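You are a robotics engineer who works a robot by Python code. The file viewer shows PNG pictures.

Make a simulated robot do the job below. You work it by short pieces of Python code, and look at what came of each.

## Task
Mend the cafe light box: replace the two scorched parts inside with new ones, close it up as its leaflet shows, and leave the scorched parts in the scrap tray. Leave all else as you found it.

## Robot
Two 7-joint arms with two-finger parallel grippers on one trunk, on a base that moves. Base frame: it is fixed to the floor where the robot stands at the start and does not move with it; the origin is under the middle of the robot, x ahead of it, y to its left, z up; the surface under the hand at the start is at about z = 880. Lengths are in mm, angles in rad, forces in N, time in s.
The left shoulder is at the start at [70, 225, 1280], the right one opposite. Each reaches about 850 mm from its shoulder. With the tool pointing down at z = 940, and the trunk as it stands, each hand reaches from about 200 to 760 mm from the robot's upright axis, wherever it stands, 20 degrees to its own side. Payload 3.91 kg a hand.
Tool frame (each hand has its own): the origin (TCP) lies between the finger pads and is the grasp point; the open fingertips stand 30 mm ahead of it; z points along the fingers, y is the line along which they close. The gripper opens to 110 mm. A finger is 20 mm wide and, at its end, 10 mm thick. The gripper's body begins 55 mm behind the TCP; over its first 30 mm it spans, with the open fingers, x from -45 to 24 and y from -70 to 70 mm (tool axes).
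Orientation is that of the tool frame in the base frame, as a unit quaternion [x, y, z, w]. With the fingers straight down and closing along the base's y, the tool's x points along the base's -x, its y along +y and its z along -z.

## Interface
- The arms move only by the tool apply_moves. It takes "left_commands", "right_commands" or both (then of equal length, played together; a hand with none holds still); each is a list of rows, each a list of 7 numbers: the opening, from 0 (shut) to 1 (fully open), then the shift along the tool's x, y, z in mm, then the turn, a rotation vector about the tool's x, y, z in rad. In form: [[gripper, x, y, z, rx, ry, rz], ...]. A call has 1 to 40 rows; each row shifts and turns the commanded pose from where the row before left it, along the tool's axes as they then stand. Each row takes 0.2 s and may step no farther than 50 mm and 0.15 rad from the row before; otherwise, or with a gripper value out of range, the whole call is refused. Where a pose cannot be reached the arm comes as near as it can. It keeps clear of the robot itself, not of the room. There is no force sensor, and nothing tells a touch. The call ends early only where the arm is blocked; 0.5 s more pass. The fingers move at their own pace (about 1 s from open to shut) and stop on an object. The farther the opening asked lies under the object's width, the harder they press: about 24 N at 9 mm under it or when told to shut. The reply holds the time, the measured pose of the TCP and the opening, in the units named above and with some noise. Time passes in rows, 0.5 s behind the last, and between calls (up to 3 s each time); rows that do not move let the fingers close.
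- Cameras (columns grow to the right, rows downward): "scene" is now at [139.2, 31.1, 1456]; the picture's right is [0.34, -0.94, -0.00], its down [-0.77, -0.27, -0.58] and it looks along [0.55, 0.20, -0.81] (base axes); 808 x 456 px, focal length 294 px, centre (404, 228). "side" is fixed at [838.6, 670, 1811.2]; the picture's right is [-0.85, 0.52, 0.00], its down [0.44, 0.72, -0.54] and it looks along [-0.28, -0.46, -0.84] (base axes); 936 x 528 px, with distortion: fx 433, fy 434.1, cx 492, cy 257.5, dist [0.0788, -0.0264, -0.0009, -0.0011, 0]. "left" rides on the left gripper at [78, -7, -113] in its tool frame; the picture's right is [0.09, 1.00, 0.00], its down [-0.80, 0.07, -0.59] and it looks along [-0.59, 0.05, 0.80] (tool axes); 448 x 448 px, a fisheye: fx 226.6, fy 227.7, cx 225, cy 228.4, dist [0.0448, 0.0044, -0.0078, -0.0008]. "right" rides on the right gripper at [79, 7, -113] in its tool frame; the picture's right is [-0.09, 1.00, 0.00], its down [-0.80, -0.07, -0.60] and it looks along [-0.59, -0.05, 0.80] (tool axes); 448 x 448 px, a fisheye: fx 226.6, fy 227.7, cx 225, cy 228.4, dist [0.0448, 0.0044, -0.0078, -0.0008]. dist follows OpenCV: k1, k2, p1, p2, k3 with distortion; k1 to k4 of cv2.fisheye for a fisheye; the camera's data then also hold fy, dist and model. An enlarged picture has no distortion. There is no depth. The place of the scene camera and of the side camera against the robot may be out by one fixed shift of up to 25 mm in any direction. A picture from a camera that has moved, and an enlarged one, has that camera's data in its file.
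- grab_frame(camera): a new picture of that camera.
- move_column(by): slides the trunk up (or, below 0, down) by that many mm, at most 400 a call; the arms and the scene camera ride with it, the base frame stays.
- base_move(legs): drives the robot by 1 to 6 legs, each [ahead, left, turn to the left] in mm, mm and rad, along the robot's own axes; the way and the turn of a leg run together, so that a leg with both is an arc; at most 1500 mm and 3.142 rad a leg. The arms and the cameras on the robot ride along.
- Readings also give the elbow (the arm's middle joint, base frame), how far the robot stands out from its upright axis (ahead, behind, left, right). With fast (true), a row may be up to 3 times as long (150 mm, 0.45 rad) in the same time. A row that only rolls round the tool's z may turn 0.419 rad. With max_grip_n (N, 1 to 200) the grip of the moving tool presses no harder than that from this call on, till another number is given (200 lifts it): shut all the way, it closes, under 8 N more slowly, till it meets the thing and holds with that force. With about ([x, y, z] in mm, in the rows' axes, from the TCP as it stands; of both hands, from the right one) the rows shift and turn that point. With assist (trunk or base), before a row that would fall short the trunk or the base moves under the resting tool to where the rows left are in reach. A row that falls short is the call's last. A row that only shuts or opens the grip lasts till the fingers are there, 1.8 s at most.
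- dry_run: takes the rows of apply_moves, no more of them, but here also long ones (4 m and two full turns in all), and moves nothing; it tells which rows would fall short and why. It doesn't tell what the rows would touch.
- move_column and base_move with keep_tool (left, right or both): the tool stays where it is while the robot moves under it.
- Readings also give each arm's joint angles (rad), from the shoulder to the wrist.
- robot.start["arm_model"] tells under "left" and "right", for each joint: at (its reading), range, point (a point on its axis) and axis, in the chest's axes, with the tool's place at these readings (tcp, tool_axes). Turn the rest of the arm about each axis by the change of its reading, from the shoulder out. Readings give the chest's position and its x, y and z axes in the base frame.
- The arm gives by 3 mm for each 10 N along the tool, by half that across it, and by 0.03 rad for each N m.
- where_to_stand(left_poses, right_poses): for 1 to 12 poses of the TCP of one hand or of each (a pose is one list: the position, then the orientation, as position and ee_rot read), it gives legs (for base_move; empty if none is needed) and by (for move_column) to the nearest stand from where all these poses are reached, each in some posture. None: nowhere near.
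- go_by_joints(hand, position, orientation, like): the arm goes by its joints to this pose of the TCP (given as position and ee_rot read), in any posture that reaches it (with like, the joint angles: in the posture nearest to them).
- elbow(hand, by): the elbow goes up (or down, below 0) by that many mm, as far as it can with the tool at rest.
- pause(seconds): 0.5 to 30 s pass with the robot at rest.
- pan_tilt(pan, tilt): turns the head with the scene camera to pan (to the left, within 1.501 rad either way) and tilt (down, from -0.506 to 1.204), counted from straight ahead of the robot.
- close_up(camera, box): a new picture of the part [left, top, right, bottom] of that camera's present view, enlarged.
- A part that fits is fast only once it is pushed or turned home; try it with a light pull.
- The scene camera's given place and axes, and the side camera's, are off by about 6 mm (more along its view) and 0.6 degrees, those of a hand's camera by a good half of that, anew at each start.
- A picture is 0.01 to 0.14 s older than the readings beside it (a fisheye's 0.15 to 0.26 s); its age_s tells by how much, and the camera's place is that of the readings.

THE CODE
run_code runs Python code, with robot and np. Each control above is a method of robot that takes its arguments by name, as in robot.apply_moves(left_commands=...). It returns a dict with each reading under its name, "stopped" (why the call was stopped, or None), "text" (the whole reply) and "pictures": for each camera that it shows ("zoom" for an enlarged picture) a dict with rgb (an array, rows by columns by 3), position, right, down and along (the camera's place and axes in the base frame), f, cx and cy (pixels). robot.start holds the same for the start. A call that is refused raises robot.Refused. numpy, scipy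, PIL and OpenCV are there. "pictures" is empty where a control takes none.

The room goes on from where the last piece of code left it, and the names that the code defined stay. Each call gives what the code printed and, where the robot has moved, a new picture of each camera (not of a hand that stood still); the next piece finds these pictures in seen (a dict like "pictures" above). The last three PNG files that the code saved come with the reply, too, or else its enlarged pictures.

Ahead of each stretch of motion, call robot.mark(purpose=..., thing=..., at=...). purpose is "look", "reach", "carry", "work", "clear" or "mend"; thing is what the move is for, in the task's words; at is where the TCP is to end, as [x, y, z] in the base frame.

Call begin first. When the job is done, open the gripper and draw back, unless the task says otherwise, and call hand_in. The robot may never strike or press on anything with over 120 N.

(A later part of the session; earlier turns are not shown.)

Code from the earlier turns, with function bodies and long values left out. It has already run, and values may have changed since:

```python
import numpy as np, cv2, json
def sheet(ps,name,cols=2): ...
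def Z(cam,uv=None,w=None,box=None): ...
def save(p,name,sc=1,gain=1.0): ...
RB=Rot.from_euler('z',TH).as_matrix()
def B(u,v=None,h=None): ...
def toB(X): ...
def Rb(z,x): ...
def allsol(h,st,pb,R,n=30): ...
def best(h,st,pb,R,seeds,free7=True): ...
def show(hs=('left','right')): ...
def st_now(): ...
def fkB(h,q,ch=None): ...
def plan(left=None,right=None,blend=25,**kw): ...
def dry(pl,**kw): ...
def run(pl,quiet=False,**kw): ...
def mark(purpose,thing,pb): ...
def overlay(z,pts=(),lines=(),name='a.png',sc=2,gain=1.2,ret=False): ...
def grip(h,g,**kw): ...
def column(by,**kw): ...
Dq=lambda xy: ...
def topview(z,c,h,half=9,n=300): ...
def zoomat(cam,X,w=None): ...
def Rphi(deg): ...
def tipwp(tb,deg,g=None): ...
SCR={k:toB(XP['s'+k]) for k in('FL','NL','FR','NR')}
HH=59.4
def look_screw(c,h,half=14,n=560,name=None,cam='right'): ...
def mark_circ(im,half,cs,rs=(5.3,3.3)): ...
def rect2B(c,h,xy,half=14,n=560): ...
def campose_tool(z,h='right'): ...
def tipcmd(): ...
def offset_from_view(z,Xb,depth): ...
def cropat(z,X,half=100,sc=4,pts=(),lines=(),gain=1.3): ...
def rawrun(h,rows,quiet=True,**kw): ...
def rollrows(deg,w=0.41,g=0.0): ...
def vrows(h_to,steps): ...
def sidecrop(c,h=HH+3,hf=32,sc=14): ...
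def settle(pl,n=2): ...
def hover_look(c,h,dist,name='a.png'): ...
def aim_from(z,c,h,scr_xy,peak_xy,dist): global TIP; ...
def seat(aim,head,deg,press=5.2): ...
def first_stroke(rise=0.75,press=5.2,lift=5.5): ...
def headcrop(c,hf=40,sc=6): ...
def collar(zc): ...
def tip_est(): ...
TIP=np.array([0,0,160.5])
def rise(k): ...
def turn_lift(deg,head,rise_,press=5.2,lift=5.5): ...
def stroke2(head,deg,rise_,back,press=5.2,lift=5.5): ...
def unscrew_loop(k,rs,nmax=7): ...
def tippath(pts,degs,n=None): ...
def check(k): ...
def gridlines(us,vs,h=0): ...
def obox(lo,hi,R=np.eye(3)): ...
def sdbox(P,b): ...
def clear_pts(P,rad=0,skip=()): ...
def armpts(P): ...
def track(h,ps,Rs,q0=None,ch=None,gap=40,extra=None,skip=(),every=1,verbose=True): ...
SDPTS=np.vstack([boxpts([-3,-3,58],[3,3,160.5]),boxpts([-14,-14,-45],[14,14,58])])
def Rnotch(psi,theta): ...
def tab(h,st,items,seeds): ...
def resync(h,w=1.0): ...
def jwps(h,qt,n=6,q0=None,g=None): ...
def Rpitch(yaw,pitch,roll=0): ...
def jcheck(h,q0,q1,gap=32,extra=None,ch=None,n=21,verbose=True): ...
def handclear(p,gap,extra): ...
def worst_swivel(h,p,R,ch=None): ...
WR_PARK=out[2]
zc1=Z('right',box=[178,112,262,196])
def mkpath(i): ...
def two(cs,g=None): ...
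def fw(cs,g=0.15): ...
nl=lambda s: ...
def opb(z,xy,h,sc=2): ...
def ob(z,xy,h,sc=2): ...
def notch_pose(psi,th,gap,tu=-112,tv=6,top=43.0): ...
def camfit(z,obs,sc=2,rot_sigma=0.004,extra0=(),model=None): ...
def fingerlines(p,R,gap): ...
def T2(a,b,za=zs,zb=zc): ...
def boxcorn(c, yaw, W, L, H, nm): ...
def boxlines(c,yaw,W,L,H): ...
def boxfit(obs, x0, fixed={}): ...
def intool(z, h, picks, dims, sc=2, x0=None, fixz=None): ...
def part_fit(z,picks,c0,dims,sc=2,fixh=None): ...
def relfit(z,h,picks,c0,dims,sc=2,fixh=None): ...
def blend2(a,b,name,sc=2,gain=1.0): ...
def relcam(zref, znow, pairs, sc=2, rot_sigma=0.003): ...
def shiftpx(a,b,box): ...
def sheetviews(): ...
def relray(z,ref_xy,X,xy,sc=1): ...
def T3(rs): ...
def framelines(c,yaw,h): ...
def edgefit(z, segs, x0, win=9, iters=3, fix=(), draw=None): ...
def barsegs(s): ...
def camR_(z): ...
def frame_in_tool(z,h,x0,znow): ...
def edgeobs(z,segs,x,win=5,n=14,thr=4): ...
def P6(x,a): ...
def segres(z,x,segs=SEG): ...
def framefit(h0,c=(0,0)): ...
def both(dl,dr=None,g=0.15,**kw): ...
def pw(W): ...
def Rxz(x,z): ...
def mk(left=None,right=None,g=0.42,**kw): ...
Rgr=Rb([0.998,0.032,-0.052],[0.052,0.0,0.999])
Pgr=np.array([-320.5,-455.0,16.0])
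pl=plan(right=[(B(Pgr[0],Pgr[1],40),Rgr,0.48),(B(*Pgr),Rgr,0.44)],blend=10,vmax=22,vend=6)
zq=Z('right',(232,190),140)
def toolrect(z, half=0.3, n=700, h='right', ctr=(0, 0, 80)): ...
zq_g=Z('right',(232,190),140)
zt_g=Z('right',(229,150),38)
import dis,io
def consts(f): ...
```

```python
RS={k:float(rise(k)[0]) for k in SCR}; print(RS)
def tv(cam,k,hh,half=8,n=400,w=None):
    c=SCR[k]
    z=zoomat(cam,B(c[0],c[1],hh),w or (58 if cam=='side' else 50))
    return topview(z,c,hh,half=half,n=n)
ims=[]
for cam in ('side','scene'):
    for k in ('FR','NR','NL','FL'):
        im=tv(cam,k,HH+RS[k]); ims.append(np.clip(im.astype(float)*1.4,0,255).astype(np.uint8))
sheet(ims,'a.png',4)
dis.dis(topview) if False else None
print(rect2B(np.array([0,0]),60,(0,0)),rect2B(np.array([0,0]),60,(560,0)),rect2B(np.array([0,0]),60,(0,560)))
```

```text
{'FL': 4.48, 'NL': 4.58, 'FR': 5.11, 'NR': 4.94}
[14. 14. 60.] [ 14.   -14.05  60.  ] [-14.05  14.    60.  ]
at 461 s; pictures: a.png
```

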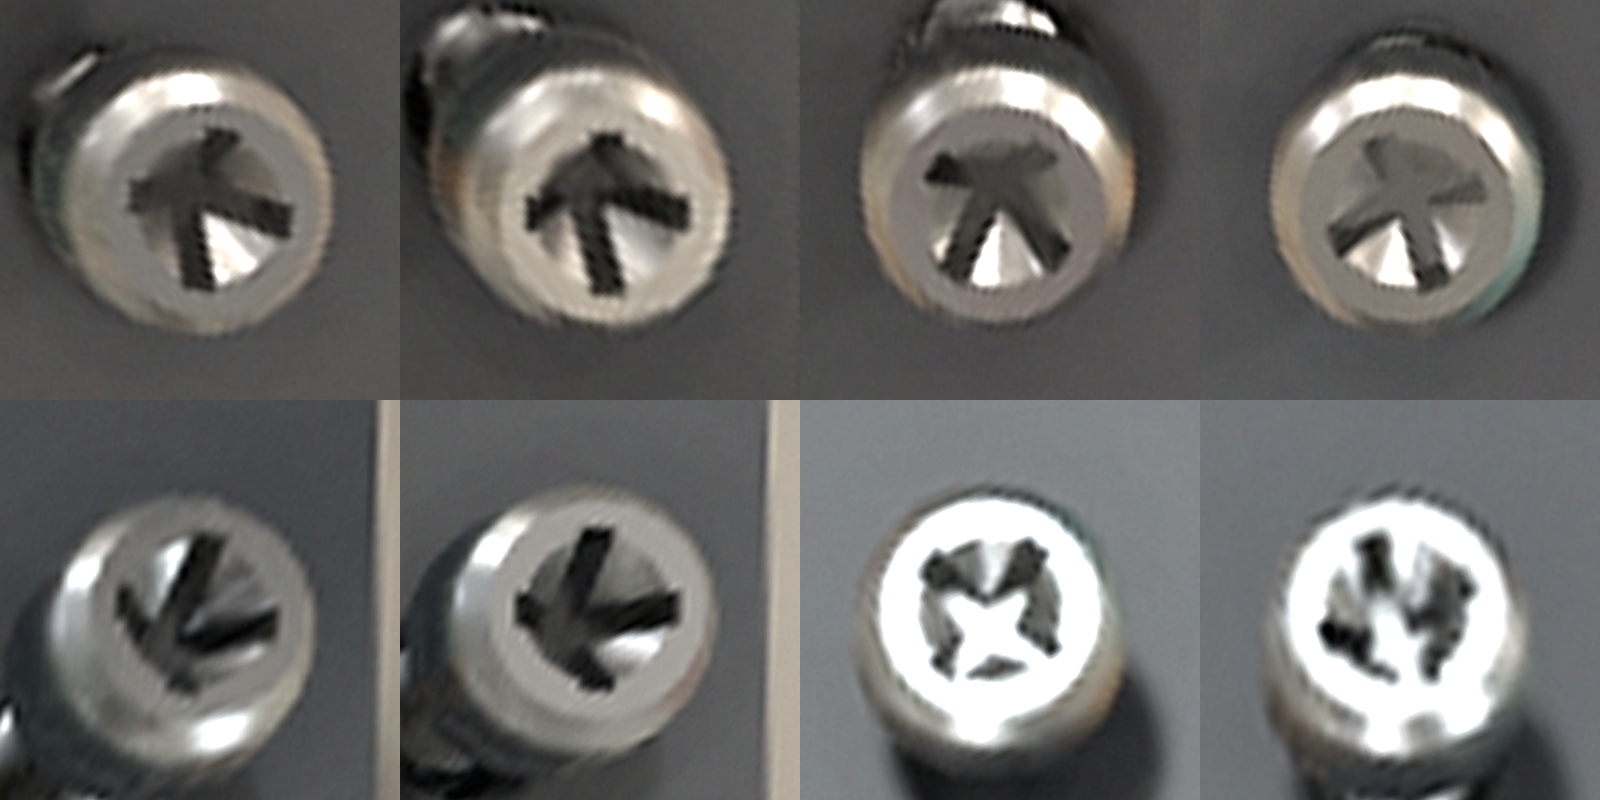

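```python
SLOT={'FR':-9.,'NR':1.,'NL':-35.,'FL':21.}; BL=12.
pH=np.array([SCR['FR'][0],SCR['FR'][1],64.5+160.5+60])
RH=Rphi(69)
sol=best('right',st_now(),pH,RH,[[1.82,1.1,-2.17,1.66,-1.18,0.08,-2.1]],False)
print(sol)
for ph in (69,-21,-111,-201):
    print(ph,best('right',st_now(),[90.4,-191.9,222],Rphi(ph),[[1.82,1.1,-2.17,1.66,-1.18,0.08,-0.97-np.radians(ph)]],False))
cand=[[(B(-320,-470,175),Rgr,None),(B(-260,-560,225),WR_PARK[3][1],None),(B(-130,-590,250),Rb([0.93,0.25,-0.25],[0.25,0,0.97]),None)],
      [(B(-320,-470,175),Rgr,None),(B(-228,-590,223),WR_PARK[3][1],None),WR_PARK[2]],
      [(B(-320,-470,175),Rgr,None),(B(-228,-590,223),WR_PARK[3][1],None),WR_PARK[2],WR_PARK[1],(B(*pH),RH,None)]]
for c in cand:
    pl=plan(right=c,blend=40); dry(pl)
    o=track('right',pl['right']['ps'],pl['right']['Rs'],gap=33,extra=SDPTS,every=3)
    print(type(o),len(o))
```

```text
(0.22290864025401702, array([ 1.998,  0.864, -2.277,  1.422, -1.243,  0.324, -2.207]), array([[-384.036,    1.195,  552.617],
       [-380.277,  -68.704,  552.569],
       [-323.541, -134.201,  576.894],
       [-175.874, -276.334,  626.625],
       [  77.609, -171.73 ,  546.115],
       [  90.37 , -191.938,  474.99 ],
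       [  90.478, -191.88 ,  419.989]]))
69 (0.2986866549992422, array([ 1.803,  0.869, -2.192,  1.367, -1.167,  0.234, -2.223]), array([[-384.036,    1.195,  552.617],
       [-380.28 ,  -68.704,  552.574],
       [-320.152, -134.299,  566.08 ],
       [-165.745, -276.1  ,  589.137],
       [  81.304, -177.122,  484.985],
       [  90.334, -191.988,  411.995],
       [  90.443, -191.932,  356.994]]))
-21 (0.2980598550098188, array([ 1.803,  0.87 , -2.191,  1.367, -1.168,  0.233, -0.652]), array([[-384.036,    1.195,  552.617],
       [-380.28 ,  -68.704,  552.574],
       [-320.178, -134.331,  566.041],
       [-165.827, -276.204,  589.019],
       [  81.257, -177.175,  484.996],
       [  90.257, -192.002,  411.995],
       [  90.365, -191.947,  356.994]]))
-111 (0.298078043779332, array([ 1.803,  0.87 , -2.191,  1.367, -1.168,  0.233,  0.919]), array([[-384.036,    1.195,  552.617],
       [-380.28 ,  -68.704,  552.574],
       [-320.175, -134.328,  566.043],
       [-165.816, -276.192,  589.027],
       [  81.241, -177.103,  484.997],
       [  90.243, -191.925,  411.995],
       [  90.351, -191.87 ,  356.994]]))
-201 (0.2928722426582271, array([ 1.797,  0.871, -2.181,  1.365, -1.173,  0.229,  2.486]), array([[-384.036,    1.195,  552.617],
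       [-380.28 ,  -68.704,  552.574],
       [-320.223, -134.443,  565.693],
       [-165.961, -276.526,  587.955],
       [  81.527, -177.321,  485.069],
       [  90.321, -191.913,  411.995],
       [  90.429, -191.857,  356.994]]))
dry 9 rows: every row is in reach
0 0.1 0.21 [-0.95  0.6   0.21  0.89  1.1   1.21 -1.5 ] [-558. -253.  393.] arm (148, 'table') hand (35, 'board') load (43, 'board')
3 0.0 0.26 [-0.89  0.82  0.35  0.72  1.03  1.37 -1.1 ] [-511. -302.  412.] arm (191, 'table') hand (110, 'board') load (117, 'board')
6 0.0 0.44 [-0.71  1.08  0.13  0.58  0.89  1.29 -1.18] [-441. -340.  435.] arm (180, 'board') hand (140, 'board') load (170, 'board')
8 0.0 0.52 [-0.63  1.17  0.03  0.57  0.78  1.25 -1.28] [-419. -349.  446.] arm (174, 'board') hand (150, 'board') load (180, 'tray')
<class 'numpy.ndarray'> 7
dry 12 rows: every row is in reach
0 0.1 0.21 [-0.95  0.6   0.21  0.89  1.1   1.21 -1.5 ] [-558. -253.  393.] arm (148, 'table') hand (35, 'board') load (43, 'board')
3 0.0 0.29 [-0.86  0.82  0.32  0.71  0.99  1.33 -1.19] [-508. -301.  407.] arm (179, 'table') hand (112, 'board') load (123, 'board')
6 0.0 0.5 [-0.65  1.09  0.15  0.58  0.65  1.33 -1.33] [-432. -341.  433.] arm (172, 'board') hand (144, 'board') load (168, 'tray')
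9 0.0 0.59 [-0.34  1.33 -0.23  0.62  0.34  1.17 -1.59] [-373. -360.  473.] arm (144, 'board') hand (165, 'board') load (191, 'tray')
11 0.1 0.53 [ 0.08  1.36 -0.59  0.57  0.09  1.16 -1.8 ] [-342. -360.  481.] arm (142, 'board') hand (180, 'board') load (195, 'table')
<class 'numpy.ndarray'> 7
dry 23 rows: every row is in reach
0 0.1 0.21 [-0.94  0.6   0.21  0.89  1.1   1.21 -1.5 ] [-558. -253.  393.] arm (148, 'table') hand (34, 'board') load (43, 'board')
3 0.0 0.29 [-0.86  0.82  0.32  0.72  0.99  1.33 -1.19] [-508. -300.  407.] arm (179, 'table') hand (111, 'board') load (122, 'board')
6 0.0 0.5 [-0.65  1.09  0.16  0.58  0.65  1.33 -1.33] [-433. -341.  432.] arm (173, 'board') hand (144, 'board') load (168, 'tray')
9 0.1 0.59 [-0.25  1.35 -0.31  0.62  0.28  1.15 -1.64] [-364. -361.  478.] arm (143, 'board') hand (169, 'board') load (196, 'table')
12 0.0 0.76 [-0.28  1.8  -0.66  1.19  0.33  0.67 -1.61] [-334. -363.  603.] arm (143, 'board') hand (145, 'board') load (165, 'table')
15 0.0 0.51 [-0.41  2.06 -0.32  1.53 -0.21  0.37 -1.82] [-295. -334.  669.] arm (187, 'board') hand (182, 'board') load (143, 'table')
18 0.0 0.37 [-0.73  2.2   0.23  1.58 -0.73  0.32 -1.95] [-234. -303.  673.] arm (257, 'board') hand (205, 'box') load (105, 'box')
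21 0.1 0.19 [-0.92  2.38  0.47  1.51 -0.94  0.47 -2.03] [-181. -260.  673.] arm (278, 'board') hand (198, 'box') load (69, 'box')
22 0.1 0.15 [-0.96  2.42  0.5   1.49 -0.98  0.49 -2.05] [-172. -251.  671.] arm (278, 'board') hand (199, 'box') load (68, 'box')
<class 'numpy.ndarray'> 7
at 461 s; pictures: scene, side
```

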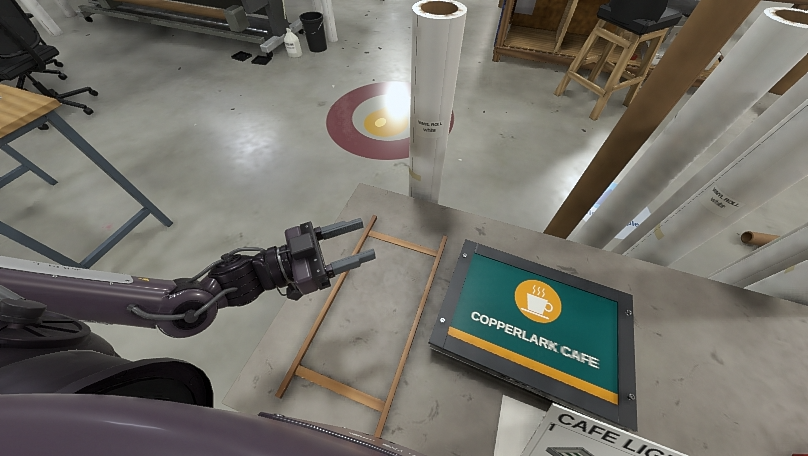

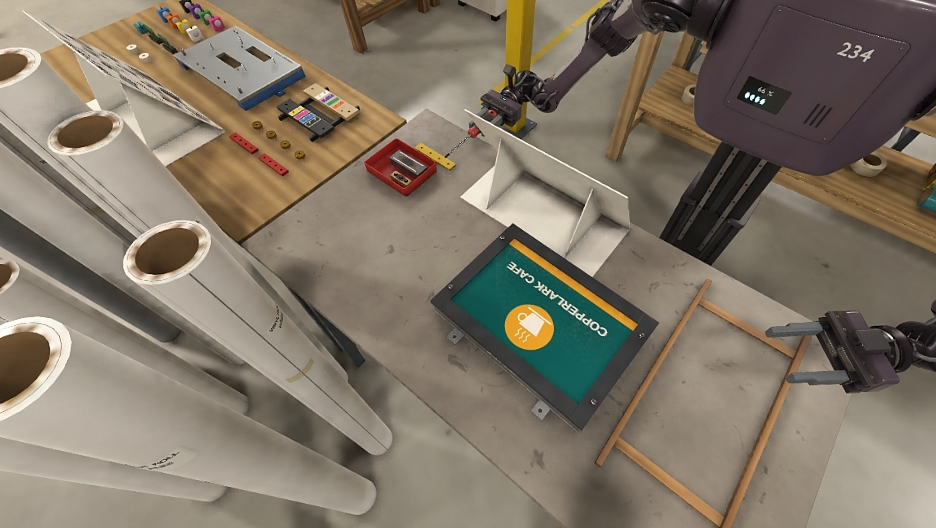

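```python
pH=np.array([SCR['FR'][0],SCR['FR'][1],64.5+160.5+75])
qH=best('right',st_now(),pH,RH,[[1.82,1.1,-2.17,1.66,-1.18,0.08,-2.1]],False)[1]; print(qH)
for q0 in ([-0.63,1.17,0.03,0.57,0.78,1.25,-1.28],[0.08,1.36,-0.59,0.57,0.09,1.16,-1.8]):
    o=jcheck('right',np.array(q0),qH,gap=33,extra=SDPTS,n=11)
    print()
```

```text
[ 2.043  0.858 -2.297  1.429 -1.26   0.349 -2.207]
    [-128. -590.  252.] [ 0.94  0.25 -0.25] [-418. -349.  446.] [(150, 'board'), (174, 'board'), (182, 'tray')]
    [ 140. -278.  157.] [ 0.73  0.63 -0.25] [-286. -317.  409.] [(101, 'box'), (21, 'board'), (87, 'box')]
    [143. -88. 226.] [ 0.14  0.56 -0.82] [-172. -286.  535.] [(137, 'box'), (207, 'board'), (41, 'box')]
min clearance (-23, 'board') dev 160 sink 98

    [  -0. -578.  260.] [ 0.86  0.31 -0.4 ] [-342. -360.  480.] [(178, 'board'), (140, 'board'), (192, 'table')]
    [ 143. -303.  187.] [ 0.58  0.62 -0.53] [-258. -331.  468.] [(129, 'box'), (109, 'board'), (94, 'box')]
    [ 129. -146.  241.] [ 0.1   0.43 -0.9 ] [-181. -295.  560.] [(150, 'box'), (231, 'board'), (39, 'box')]
min clearance (39, 'box') dev 128 sink 73
at 461 s; pictures: none, as the robot has not moved
```

```python
pH=np.array([SCR['FR'][0],SCR['FR'][1],64.5+160.5+28])
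def tryp(c,verbose=True,ext=True):
    pl=plan(right=c,blend=40)
    r=robot.dry_run(right_commands=pl['right']['rows']); 
    msg=r['text'].split('\n')[0][:150]
    m2=''
    if ext:
        pl2=plan(right=c+[(B(90,192,253),RH,None),(B(-90,192,253),RH,None)],blend=40,vmax=100,wmax=0.3)
        try: m2=robot.dry_run(right_commands=pl2['right']['rows'])['text'][:300]
        except Exception as e: m2=str(e)[:200]
    print(len(pl['right']['rows']),msg,'||',m2)
    q=track('right',pl['right']['ps'],pl['right']['Rs'],gap=33,extra=SDPTS,every=3,verbose=verbose)
    print('end q',q)
    return pl
cA=[(B(-300,-500,125),Rgr,None),(B(-170,-540,140),Rb([0.95,0.25,-0.15],[0.15,0,1]),None),(B(40,-470,170),Rb([0.75,0.45,-0.45],[0.4,0.3,0.85]),None),(B(100,-300,270),Rb([0.2,0.15,-0.97],[0.55,0.8,0.25]),None),(B(*pH),RH,None)]
pl=tryp(cA)
```

```text
20 every row is in reach || every row is in reach
0 0.0 0.37 [-0.78  0.6   0.24  0.71  1.    1.33 -1.53] [-530. -251.  364.] arm (126, 'table') hand (46, 'board') load (61, 'board')
3 0.0 0.53 [-0.56  0.87  0.1   0.56  0.59  1.37 -1.73] [-453. -304.  378.] arm (105, 'table') hand (83, 'tray') load (75, 'tray')
6 0.0 0.7 [-0.41  1.14 -0.22  0.73  0.37  1.15 -1.86] [-400. -342.  425.] arm (83, 'board') hand (90, 'tray') load (89, 'tray')
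9 0.0 0.83 [ 0.28  1.35 -0.87  0.87 -0.12  0.94 -2.14] [-330. -357.  478.] arm (77, 'board') hand (133, 'tray') load (92, 'table')
12 0.0 0.62 [ 0.78  1.44 -1.04  1.2  -0.84  0.46 -2.47] [-317. -362.  519.] arm (151, 'board') hand (163, 'board') load (93, 'table')
15 0.0 0.24 [ 1.61  1.21 -1.74  1.28 -1.23  0.18 -2.39] [-242. -337.  554.] arm (228, 'board') hand (191, 'box') load (83, 'box')
18 0.0 0.25 [ 1.88  0.93 -2.19  1.39 -1.21  0.26 -2.23] [-181. -290.  601.] arm (264, 'board') hand (169, 'box') load (39, 'box')
19 0.0 0.25 [ 1.89  0.87 -2.21  1.4  -1.22  0.27 -2.22] [-171. -279.  605.] arm (264, 'board') hand (167, 'box') load (36, 'box')
end q [ 1.889  0.873 -2.212  1.396 -1.217  0.266 -2.216]
at 461 s; pictures: scene, side
```

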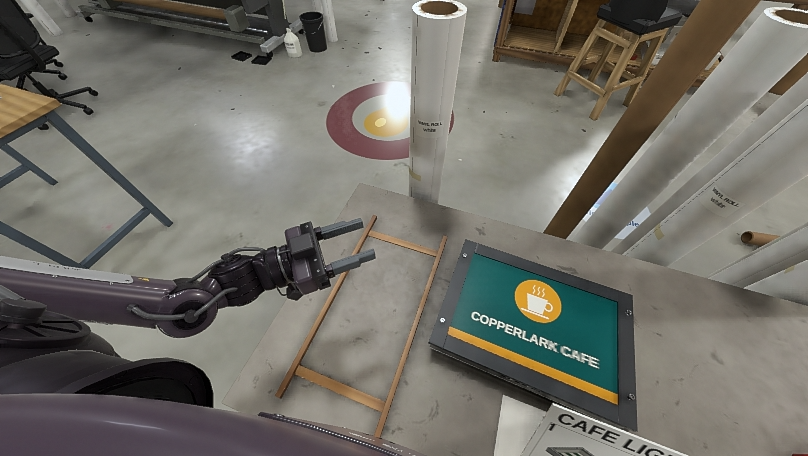

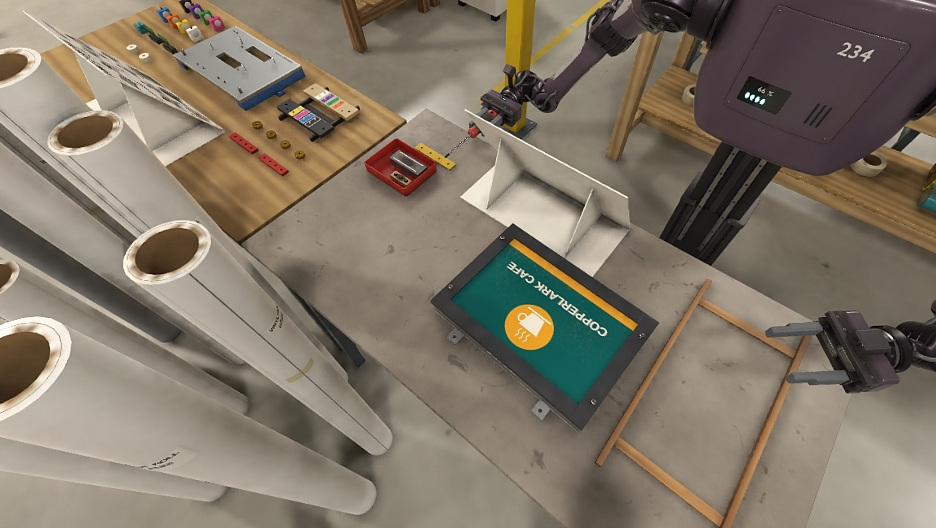

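```python
pl=tryp(cand[2][:-1]+[(B(*pH),RH,None)],verbose=False)
cB=[(B(-305,-510,130),Rgr,None),(B(-170,-570,150),Rb([0.95,0.25,-0.15],[0.15,0,1]),None),(B(45,-490,175),Rb([0.75,0.45,-0.45],[0.4,0.3,0.85]),None),(B(105,-300,270),Rb([0.2,0.15,-0.97],[0.55,0.8,0.25]),None),(B(pH[0],pH[1],pH[2]+5),RH,None)]
pl=tryp(cB)
T=np.array([toB(p+R@TIP) for p,R in zip(pl['right']['ps'],pl['right']['Rs'])]); print(T.round(0))
```

```text
23 every row is in reach || right hand would fall short: row 14, 15, 16, 17, 18, 19, 20, 21, 22 (row 14: joint 1, 2 at its end (1 is at the shoulder); short by 61.0 mm and 0.0 rad; another posture of the arm reaches the last pose; with assist the robot looks for a place from which the rows are in reach)
end q [-1.018  2.434  0.473  1.475 -0.891  0.472 -2.02 ]
21 every row is in reach || every row is in reach
0 0.0 0.36 [-0.79  0.59  0.25  0.71  1.    1.34 -1.53] [-532. -250.  365.] arm (130, 'table') hand (47, 'board') load (61, 'board')
3 0.0 0.46 [-0.55  0.86  0.18  0.49  0.48  1.44 -1.8 ] [-452. -304.  377.] arm (112, 'table') hand (91, 'tray') load (83, 'tray')
6 0.0 0.5 [-0.31  1.09 -0.14  0.54  0.09  1.31 -2.08] [-389. -336.  413.] arm (111, 'board') hand (92, 'tray') load (92, 'tray')
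9 0.0 0.56 [ 0.31  1.23 -0.85  0.6  -0.06  1.13 -2.13] [-319. -345.  448.] arm (69, 'board') hand (120, 'tray') load (100, 'table')
12 0.0 0.81 [ 0.83  1.44 -1.21  1.08 -0.65  0.64 -2.42] [-317. -362.  518.] arm (139, 'board') hand (155, 'board') load (94, 'table')
15 0.0 0.32 [ 1.47  1.29 -1.6   1.23 -1.15  0.23 -2.45] [-263. -347.  541.] arm (219, 'board') hand (196, 'box') load (97, 'box')
18 0.0 0.26 [ 1.88  0.99 -2.15  1.37 -1.21  0.25 -2.26] [-195. -303.  596.] arm (263, 'board') hand (176, 'box') load (48, 'box')
20 0.0 0.24 [ 1.9   0.87 -2.22  1.4  -1.22  0.27 -2.21] [-171. -279.  608.] arm (266, 'board') hand (172, 'box') load (42, 'box')
end q [ 1.904  0.872 -2.22   1.401 -1.223  0.274 -2.214]
[[-153. -475.  114.]
 [-133. -502.  120.]
 [ -97. -514.  123.]
 [ -60. -522.  124.]
 [ -22. -524.  124.]
 [  17. -510.  121.]
 [  52. -487.  117.]
 [  87. -466.  112.]
 [ 121. -445.  108.]
 [ 153. -424.  103.]
 [ 166. -396.   99.]
 [ 164. -372.   97.]
 [ 160. -349.   97.]
 [ 155. -328.   98.]
 [ 149. -309.  102.]
 [ 143. -292.  107.]
 [ 134. -270.  111.]
 [ 119. -243.  107.]
 [ 106. -220.  102.]
 [  97. -203.   99.]
 [  91. -192.   98.]]
at 461 s; pictures: scene, side
```

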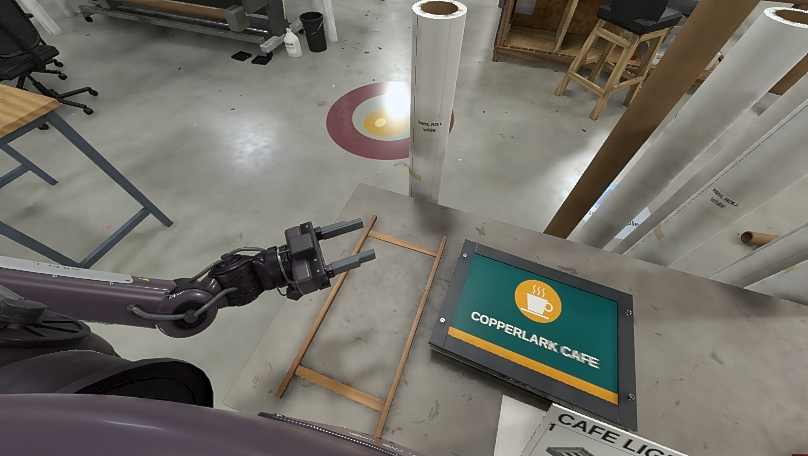

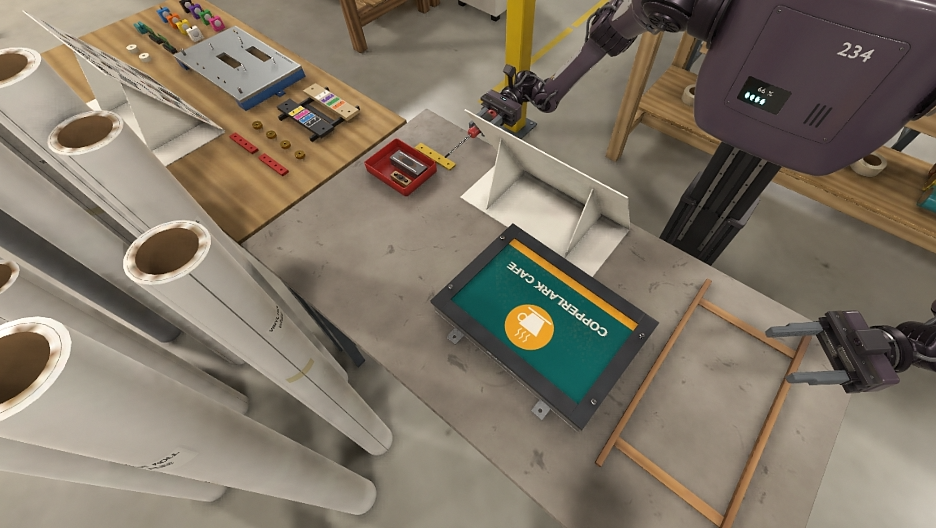

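```python
def worst(pl,i):
    p=toB(pl['right']['ps'][i]); R=pl['right']['Rs'][i]
    out=[]
    for s in allsol('right',st_now(),p,R,n=40):
        q=s[0] if np.ndim(s[0]) else s[1]
        P=fkB('right',q)
        out.append((q,P))
    return out
for dh in (0,20,40):
    c=[(B(-305,-510,130+dh/2),Rgr,None),(B(-170,-560,150+dh),Rb([0.95,0.25,-0.15],[0.15,0,1]),None),(B(45,-480,175+dh),Rb([0.75,0.45,-0.45],[0.4,0.3,0.85]),None),(B(105,-300,270),Rb([0.2,0.15,-0.97],[0.55,0.8,0.25]),None),(B(pH[0],pH[1],pH[2]+5),RH,None)]
    print('dh',dh)
    pl=plan(right=c,blend=40)
    pl2=plan(right=c+[(B(90,192,253),RH,None),(B(-90,192,253),RH,None)],blend=40,vmax=100,wmax=0.3)
    print(robot.dry_run(right_commands=pl2['right']['rows'])['text'][:100])
    q=track('right',pl['right']['ps'][:13],pl['right']['Rs'][:13],gap=33,extra=SDPTS,every=1)
```

```text
dh 0
every row is in reach
0 0.0 0.36 [-0.79  0.59  0.25  0.71  1.    1.34 -1.53] [-532. -250.  365.] arm (130, 'table') hand (47, 'board') load (61, 'board')
1 0.0 0.42 [-0.73  0.66  0.28  0.64  0.87  1.38 -1.58] [-511. -266.  365.] arm (125, 'table') hand (75, 'board') load (80, 'tray')
2 0.0 0.49 [-0.66  0.76  0.24  0.59  0.74  1.39 -1.64] [-486. -285.  371.] arm (114, 'table') hand (83, 'board') load (81, 'tray')
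3 0.0 0.49 [-0.57  0.85  0.17  0.53  0.55  1.41 -1.75] [-457. -303.  378.] arm (112, 'table') hand (91, 'tray') load (83, 'tray')
4 0.1 0.43 [-0.45  0.95  0.07  0.46  0.33  1.43 -1.89] [-425. -317.  386.] arm (121, 'table') hand (88, 'tray') load (86, 'tray')
5 0.0 0.49 [-0.41  1.02 -0.03  0.53  0.26  1.35 -1.94] [-411. -328.  400.] arm (118, 'board') hand (83, 'tray') load (91, 'tray')
6 0.0 0.6 [-0.4   1.1  -0.11  0.63  0.23  1.25 -1.96] [-402. -337.  416.] arm (104, 'board') hand (92, 'tray') load (92, 'tray')
7 0.0 0.65 [-0.3   1.17 -0.25  0.68  0.17  1.17 -1.99] [-383. -345.  430.] arm (91, 'board') hand (101, 'tray') load (101, 'tray')
8 0.0 0.66 [-0.09  1.23 -0.48  0.7   0.08  1.12 -2.05] [-357. -349.  442.] arm (74, 'board') hand (110, 'tray') load (105, 'table')
9 0.0 0.66 [ 0.22  1.26 -0.79  0.69 -0.04  1.08 -2.11] [-328. -349.  454.] arm (70, 'board') hand (121, 'tray') load (100, 'table')
10 0.0 0.81 [ 0.42  1.35 -0.98  0.85 -0.21  0.94 -2.2 ] [-322. -357.  483.] arm (90, 'board') hand (144, 'board') load (96, 'table')
11 0.0 0.98 [ 0.58  1.43 -1.06  1.01 -0.42  0.78 -2.31] [-324. -362.  508.] arm (117, 'board') hand (144, 'board') load (95, 'table')
12 0.0 0.8 [ 0.76  1.44 -1.12  1.11 -0.67  0.62 -2.42] [-320. -362.  517.] arm (138, 'board') hand (154, 'board') load (94, 'table')
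dh 20
every row is in reach
0 0.0 0.34 [-0.81  0.6   0.25  0.74  1.02  1.32 -1.52] [-535. -251.  369.] arm (133, 'table') hand (47, 'board') load (60, 'board')
1 0.0 0.38 [-0.78  0.66  0.28  0.69  0.93  1.35 -1.53] [-519. -267.  372.] arm (133, 'table') hand (74, 'board') load (89, 'tray')
2 0.0 0.43 [-0.73  0.76  0.24  0.65  0.84  1.35 -1.55] [-496. -287.  379.] arm (127, 'table') hand (85, 'board') load (95, 'tray')
3 0.0 0.5 [-0.65  0.86  0.18  0.6   0.71  1.36 -1.6 ] [-469. -304.  386.] arm (128, 'table') hand (96, 'board') load (100, 'tray')
4 0.0 0.51 [-0.55  0.95  0.11  0.55  0.54  1.38 -1.69] [-440. -319.  394.] arm (134, 'board') hand (105, 'tray') load (105, 'tray')
5 0.0 0.57 [-0.52  1.04  0.01  0.6   0.48  1.31 -1.74] [-425. -331.  409.] arm (124, 'board') hand (103, 'tray') load (110, 'tray')
6 0.0 0.65 [-0.51  1.12 -0.09  0.69  0.45  1.21 -1.76] [-412. -342.  428.] arm (110, 'board') hand (108, 'board') load (112, 'tray')
7 0.0 0.72 [-0.42  1.21 -0.22  0.75  0.38  1.14 -1.8 ] [-392. -350.  444.] arm (97, 'board') hand (109, 'board') load (119, 'tray')
8 0.0 0.74 [-0.22  1.28 -0.41  0.78  0.24  1.09 -1.89] [-368. -355.  457.] arm (84, 'board') hand (118, 'board') load (125, 'table')
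9 0.0 0.74 [ 0.12  1.32 -0.71  0.78  0.04  1.05 -2.02] [-340. -356.  469.] arm (81, 'board') hand (138, 'board') load (120, 'table')
10 0.0 0.86 [ 0.37  1.4  -0.92  0.9  -0.2   0.94 -2.17] [-329. -361.  494.] arm (102, 'board') hand (145, 'board') load (114, 'table')
11 0.0 1.01 [ 0.54  1.46 -1.    1.04 -0.45  0.78 -2.31] [-329. -364.  514.] arm (126, 'board') hand (146, 'board') load (109, 'table')
12 0.0 0.77 [ 0.72  1.46 -1.05  1.13 -0.7   0.61 -2.43] [-323. -364.  520.] arm (142, 'board') hand (155, 'board') load (106, 'table')
dh 40
every row is in reach
0 0.0 0.32 [-0.83  0.6   0.24  0.76  1.04  1.3  -1.51] [-539. -252.  373.] arm (136, 'table') hand (46, 'board') load (59, 'board')
1 0.0 0.33 [-0.82  0.66  0.28  0.73  0.97  1.31 -1.5 ] [-527. -268.  380.] arm (141, 'table') hand (73, 'board') load (88, 'board')
2 0.0 0.36 [-0.79  0.76  0.25  0.7   0.92  1.3  -1.48] [-506. -288.  388.] arm (139, 'table') hand (89, 'board') load (108, 'tray')
3 0.0 0.43 [-0.72  0.86  0.2   0.66  0.84  1.31 -1.48] [-481. -306.  395.] arm (143, 'table') hand (96, 'board') load (115, 'tray')
4 0.0 0.52 [-0.64  0.96  0.13  0.61  0.71  1.33 -1.53] [-452. -321.  403.] arm (142, 'board') hand (109, 'board') load (123, 'tray')
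5 0.0 0.55 [-0.6   1.05  0.03  0.64  0.66  1.28 -1.56] [-433. -334.  418.] arm (132, 'board') hand (110, 'board') load (130, 'tray')
6 0.0 0.56 [-0.59  1.15 -0.08  0.73  0.65  1.17 -1.58] [-418. -346.  438.] arm (119, 'board') hand (105, 'board') load (132, 'tray')
7 0.0 0.63 [-0.52  1.25 -0.21  0.79  0.58  1.1  -1.62] [-397. -355.  457.] arm (105, 'board') hand (106, 'board') load (137, 'tray')
8 0.0 0.8 [-0.35  1.33 -0.36  0.83  0.41  1.06 -1.73] [-374. -360.  473.] arm (91, 'board') hand (115, 'board') load (145, 'table')
9 0.0 0.81 [-0.01  1.38 -0.62  0.85  0.14  1.04 -1.91] [-349. -361.  484.] arm (90, 'board') hand (134, 'board') load (140, 'table')
10 0.1 0.91 [ 0.3   1.44 -0.84  0.94 -0.19  0.94 -2.14] [-336. -364.  504.] arm (110, 'board') hand (144, 'board') load (132, 'table')
11 0.0 1.0 [ 0.47  1.48 -0.91  1.06 -0.47  0.78 -2.3 ] [-334. -365.  520.] arm (135, 'board') hand (145, 'board') load (124, 'table')
12 0.0 0.74 [ 0.66  1.47 -0.95  1.14 -0.73  0.61 -2.44] [-327. -364.  522.] arm (148, 'board') hand (155, 'board') load (118, 'table')
at 461 s; pictures: scene, side
```

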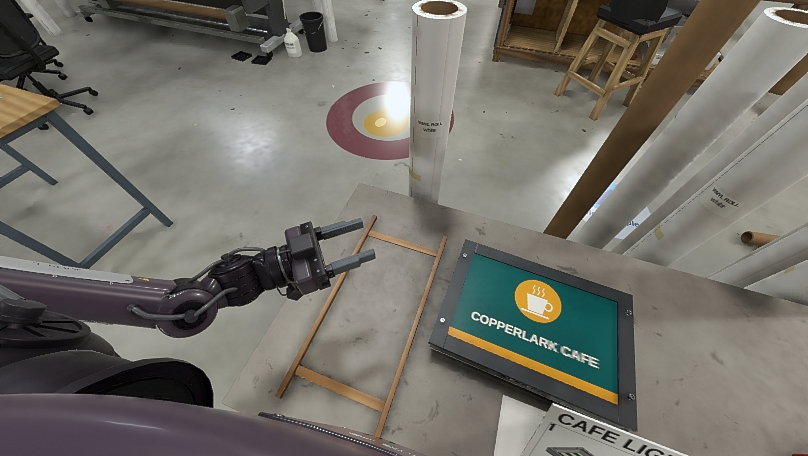

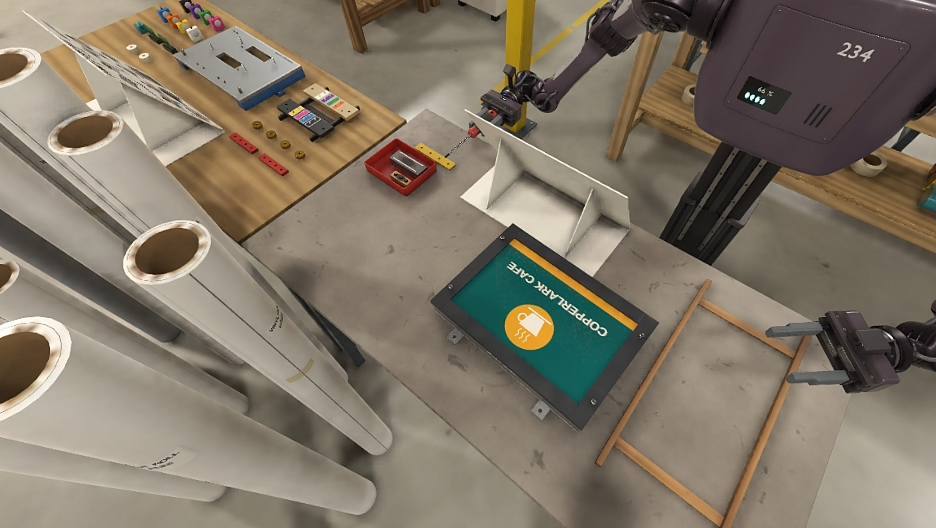

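```python
dh=30
pH=np.array([SCR['FR'][0],SCR['FR'][1],64.5+160.5+27])
c=[(B(-305,-510,130+dh/2),Rgr,None),(B(-170,-560,150+dh),Rb([0.95,0.25,-0.15],[0.15,0,1]),None),(B(45,-480,175+dh),Rb([0.75,0.45,-0.45],[0.4,0.3,0.85]),None),(B(105,-300,275),Rb([0.2,0.15,-0.97],[0.55,0.8,0.25]),None),(B(pH[0],pH[1],pH[2]+15),RH,None),(B(*pH),RH,None)]
pl=plan(right=c,blend=30,vend=8); settle(pl,1)
d=RH.T@(RB@np.array([0,384.,0]))
t=robot.dry_run(right_commands=[list(map(float,r)) for r in pl['right']['rows']]+[[0,*map(float,d),0,0,0]])['text']; print(len(pl['right']['rows']),t[:200])
if 'every row is in reach' in t:
    run(pl)
    resync('right',0.0)
```

```text
23 every row is in reach
right err (array([-0.3,  0. , -1.7]), array([4.5, 4.4, 2.1]))
right tcp [  90.166 -191.813  250.317] z [-0.004  0.005 -1.   ] x [0.356 0.934 0.003] gap 32.8 q [ 1.506  0.956 -1.644  1.33  -1.438 -0.003 -2.347] elbow [-179. -292.  556.]
base [-462.175  151.696] 0.054 chest [50.6, 381.4, 1446.8] t 466.6
right resync [-0.3 -0.1 -1. ] [4.6 4.8 1.7]
at 467 s; pictures: scene, right, left, side
```

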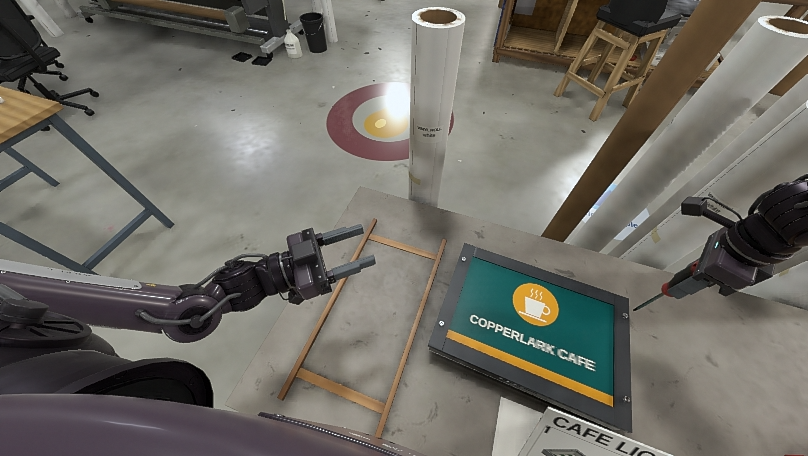

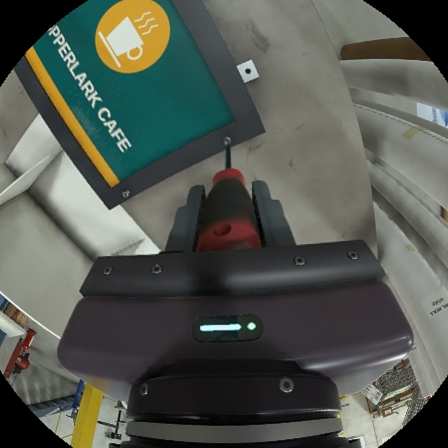

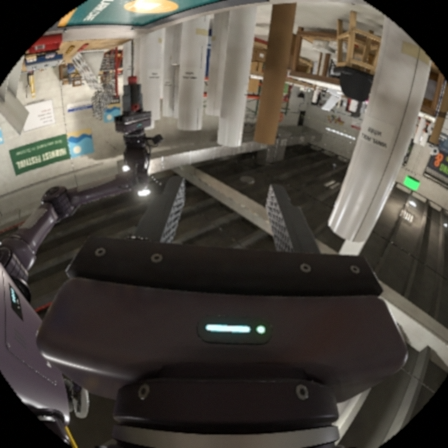

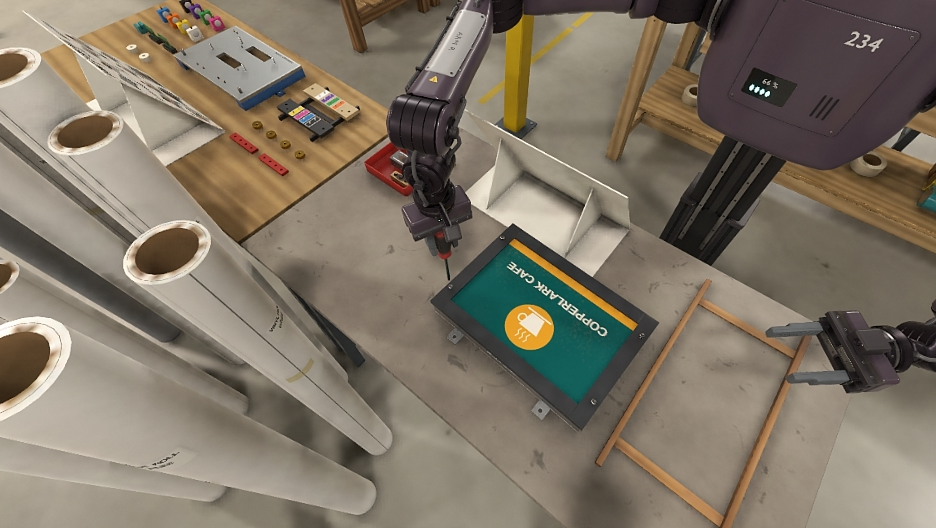

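```python
c=SCR['FR']; hh=HH+RS['FR']
Xm=B(c[0],c[1],hh+13)
zS=zoomat('side',Xm,58); zC=zoomat('scene',Xm,50); zR=zoomat('right',B(c[0],c[1],hh),38)
def cr(z,X,half,sc,gain=1.5):
    o=cropat(z,X,half=half,sc=sc,gain=gain); return o
oS=cr(zS,Xm,130,3); oC=cr(zC,Xm,130,3); oR=cr(zR,B(c[0],c[1],hh),130,3)
print(type(oS),[type(x) for x in oS],oS[1:], oC[1:], oR[1:])
sheet([oS[0],oC[0]],'a.png',2); save(oR[0],'b.png',1)
```

```text
<class 'tuple'> [<class 'dict'>, <class 'numpy.ndarray'>] (array([[[178, 169, 154],
        [178, 169, 154],
        [178, 169, 154],
        ...,
        [101,  99,  98],
        [101,  99,  98],
        [101,  99,  98]],

       [[178, 169, 154],
        [178, 169, 154],
        [178, 169, 154],
        ...,
        [101,  99,  98],
        [101,  99,  98],
        [101,  99,  98]],

       [[178, 169, 154],
        [178, 169, 154],
        [178, 169, 154],
        ...,
        [101,  99,  98],
        [101,  99,  98],
        [101,  99,  98]],

       ...,

       [[ 96,  95,  93],
        [ 96,  95,  93],
        [ 96,  95,  94],
        ...,
        [ 95,  95,  93],
        [ 95,  94,  93],
        [ 95,  94,  93]],

       [[ 96,  95,  93],
        [ 96,  95,  93],
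        [ 96,  95,  94],
        ...,
        [ 96,  96,  94],
        [ 95,  95,  93],
        [ 95,  95,  93]],

       [[ 96,  95,  93],
        [ 96,  95,  93],
        [ 96,  95,  94],
        ...,
        [ 96,  96,  94],
        [ 95,  95,  93],
        [ 95,  95,  93]]], shape=(780, 780, 3), dtype=uint8),) (array([[[ 91,  92,  93],
        [ 91,  92,  93],
        [ 91,  92,  93],
        ...,
        [153, 147, 139],
        [153, 147, 139],
        [153, 147, 139]],

       [[ 91,  92,  93],
        [ 91,  92,  93],
        [ 91,  92,  93],
        ...,
        [153, 147, 139],
        [153, 147, 139],
        [153, 147, 139]],

       [[ 91,  92,  93],
        [ 91,  92,  93],
        [ 91,  92,  93],
        ...,
        [153, 147, 139],
        [153, 147, 139],
        [153, 147, 139]],

       ...,

       [[ 96,  97,  98],
        [ 96,  97,  98],
        [ 96,  97,  98],
        ...,
        [155, 150, 141],
        [155, 150, 141],
        [155, 150, 141]],

       [[ 96,  97,  98],
        [ 96,  97,  98],
        [ 96,  97,  98],
        ...,
        [155, 150, 141],
        [155, 150, 141],
        [155, 150, 141]],

       [[ 96,  97,  98],
        [ 96,  97,  98],
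        [ 96,  97,  98],
        ...,
        [155, 150, 141],
        [155, 150, 141],
        [155, 150, 141]]], shape=(780, 780, 3), dtype=uint8),) (array([[[ 43, 121, 119],
        [ 43, 121, 119],
        [ 42, 121, 119],
        ...,
        [ 90,  93,  96],
        [ 90,  93,  96],
        [ 90,  93,  96]],

       [[ 43, 121, 119],
        [ 43, 121, 119],
        [ 42, 121, 119],
        ...,
        [ 90,  93,  96],
        [ 90,  93,  96],
        [ 90,  93,  96]],

       [[ 42, 120, 118],
        [ 42, 120, 118],
        [ 42, 121, 119],
        ...,
        [ 90,  93,  96],
        [ 90,  93,  96],
        [ 90,  93,  96]],

       ...,

       [[ 89,  93,  97],
        [ 89,  93,  97],
        [ 89,  94,  97],
        ...,
        [165, 165, 154],
        [164, 164, 154],
        [164, 164, 154]],

       [[ 89,  93,  97],
        [ 89,  93,  97],
        [ 89,  94,  97],
        ...,
        [165, 165, 154],
        [164, 164, 154],
        [164, 164, 154]],

       [[ 89,  93,  97],
        [ 89,  93,  97],
        [ 89,  94,  97],
        ...,
        [165, 165, 154],
        [164, 164, 154],
        [164, 164, 154]]], shape=(780, 780, 3), dtype=uint8),)
at 467 s; pictures: a.png, b.png
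```

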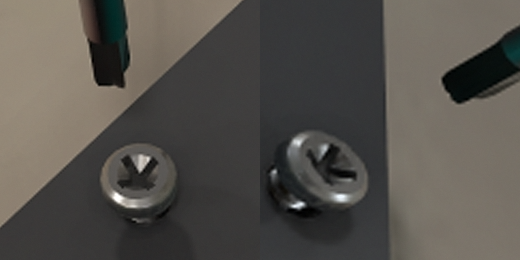

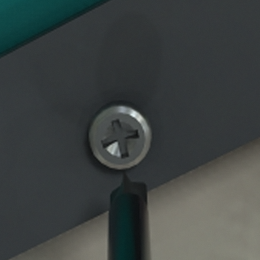

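```python
sheet([oS[1],oC[1]],'a.png',2); save(oR[1],'b.png',1)
import dis
s=io.StringIO(); dis.dis(aim_from,file=s); 
def brief(f):
    out=[]
    for i in dis.get_instructions(f):
        if i.opname in('RESUME','PUSH_NULL','CACHE','PRECALL','NOP'): continue
        a=i.argrepr
        op=i.opname
        if op.startswith('LOAD'): out.append(a.replace('NULL + ','').replace(' + NULL|self','').replace(' + NULL','').replace('NULL|self + ','.'))
        elif op.startswith('STORE'): out.append('=>'+a+';')
        elif op=='BINARY_OP': out.append(a)
        elif op=='BINARY_SUBSCR': out.append('[]')
        elif op.startswith('CALL'): out.append('call%s'%i.arg)
        else: out.append(op.lower()+(str(i.arg) if i.arg is not None else ''))
    print(f.__name__,':',' '.join(out),'\n')
for f in (aim_from,offset_from_view,seat,stroke2,rollrows,tipwp,tipcmd,rawrun): brief(f)
```

```text
aim_from : offset_from_view z rect2B c, h peak_xy call3 TIP 2 [] 5 - call3 unpack_sequence2 =>Pk, _; offset_from_view z rect2B c, h scr_xy call3 TIP 2 [] dist + call3 unpack_sequence2 =>P, aim; np array Pk 0 [] 3.0 - Pk 1 [] 0.05 - build_list2 call1 =>tipnow; print 'tip in tool' tipnow 'screw in tool' P 'aim' aim 'nominal' c call8 pop_top np r_ tipnow TIP 2 [] build_tuple2 [] =>TIP; aim return_value 

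offset_from_view : campose_tool z call1 unpack_sequence2 =>t, R; z 'position' [] t - R @ =>o; B Xb call1 z 'position' [] - R @ =>d, o; d, depth o 2 [] - * d 2 [] / + =>P; P toB CMD 'right' [] 0 [] CMD 'right' [] 1 [] P @ + call1 build_tuple2 return_value 

seat : go tipwp aim 0 [] aim 1 [] head 12 + build_list3 deg call2 tipwp aim 0 [] aim 1 [] head, press - build_list3 deg call2 build_list2 12 2.5 5 dict True ('quiet',) call1 ('right', 'vmax', 'vend', 'blend', 'mv') call5 return_value 

stroke2 : TIP None 2 binary_slice =>e; rollrows back 0.41 call2 =>rows; tipcmd call0 2 [] head, press - - =>d; rows 0 e 0 [] unary_negative e 1 [] unary_negative 0 0 0 0 build_list7 0 0 0 d 0.45 * 0 0 0 build_list7 0 0 0 d 0.35 * 0 0 0 build_list7 0 e 0 [] e 1 [] d 0.2 * 0 0 0 build_list7 build_list4 += =>rows; rows rollrows deg W call2 += =>rows, press; rise_ + lift + =>up; rows build_list0 (0, 0, 0, 0, 0, 0, 0) list_extend1 0 0 0 up unary_negative 0.5 * 0 0 0 build_list7 0 0 0 up unary_negative 0.5 * 0 0 0 build_list7 build_list3 += =>rows; rawrun 'right' rows call2 return_value 

rollrows : np radians deg call1 =>a; int np ceil abs a call1 w / call1 call1 =>n, g; 0 0 0 0 0 a unary_negative n / build_list7 build_list1 n * return_value 

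tipwp : Rphi deg call1 =>R; B tb call1 R TIP @ - R, g build_tuple3 return_value 

tipcmd : toB CMD 'right' [] 0 [] CMD 'right' [] 1 [] TIP @ + call1 return_value 

rawrun : range 0 len rows call1 40 call3 get_iter for_iter237 =>a; rows, a a 40 + binary_slice get_iter r x swap3 build_list0 swap2 get_iter for_iter30 =>r, r; get_iter x swap2 build_list0 swap2 get_iter for_iter14 =>x; float x call1 list_append2 jump_backward16 end_for pop_top swap2 =>x; list_append2 jump_backward32 end_for pop_top =>part; =>r; =>x; upd robot apply_moves () build_map0 h '_commands' + part build_map1 dict_merge1 kw dict_merge1 call1 call1 =>r; CMD h [] unpack_sequence2 =>p, R; part get_iter for_iter53 =>row; p, R row 1 4 binary_slice @ + =>p, R; Rot from_rotvec row 4 7 binary_slice call1 as_matrix call0 @ =>R; jump_backward55 end_for pop_top p, R build_tuple2 CMD h =>; part -1 [] 0 [] GRIP h =>; r get 'stopped' call1 to_bool pop_jump_if_true2 jump_backward210 print r 'text' [] call1 pop_top sync h call1 pop_top r swap2 pop_top return_value end_for pop_top quiet to_bool pop_jump_if_true33 print 'err' err h call1 call2 pop_top show h build_list1 call1 pop_top r return_value swap2 pop_top swap2 =>x; reraise0 swap2 pop_top swap3 =>x; =>r; reraise0
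at 467 s; pictures: a.png, b.png
```

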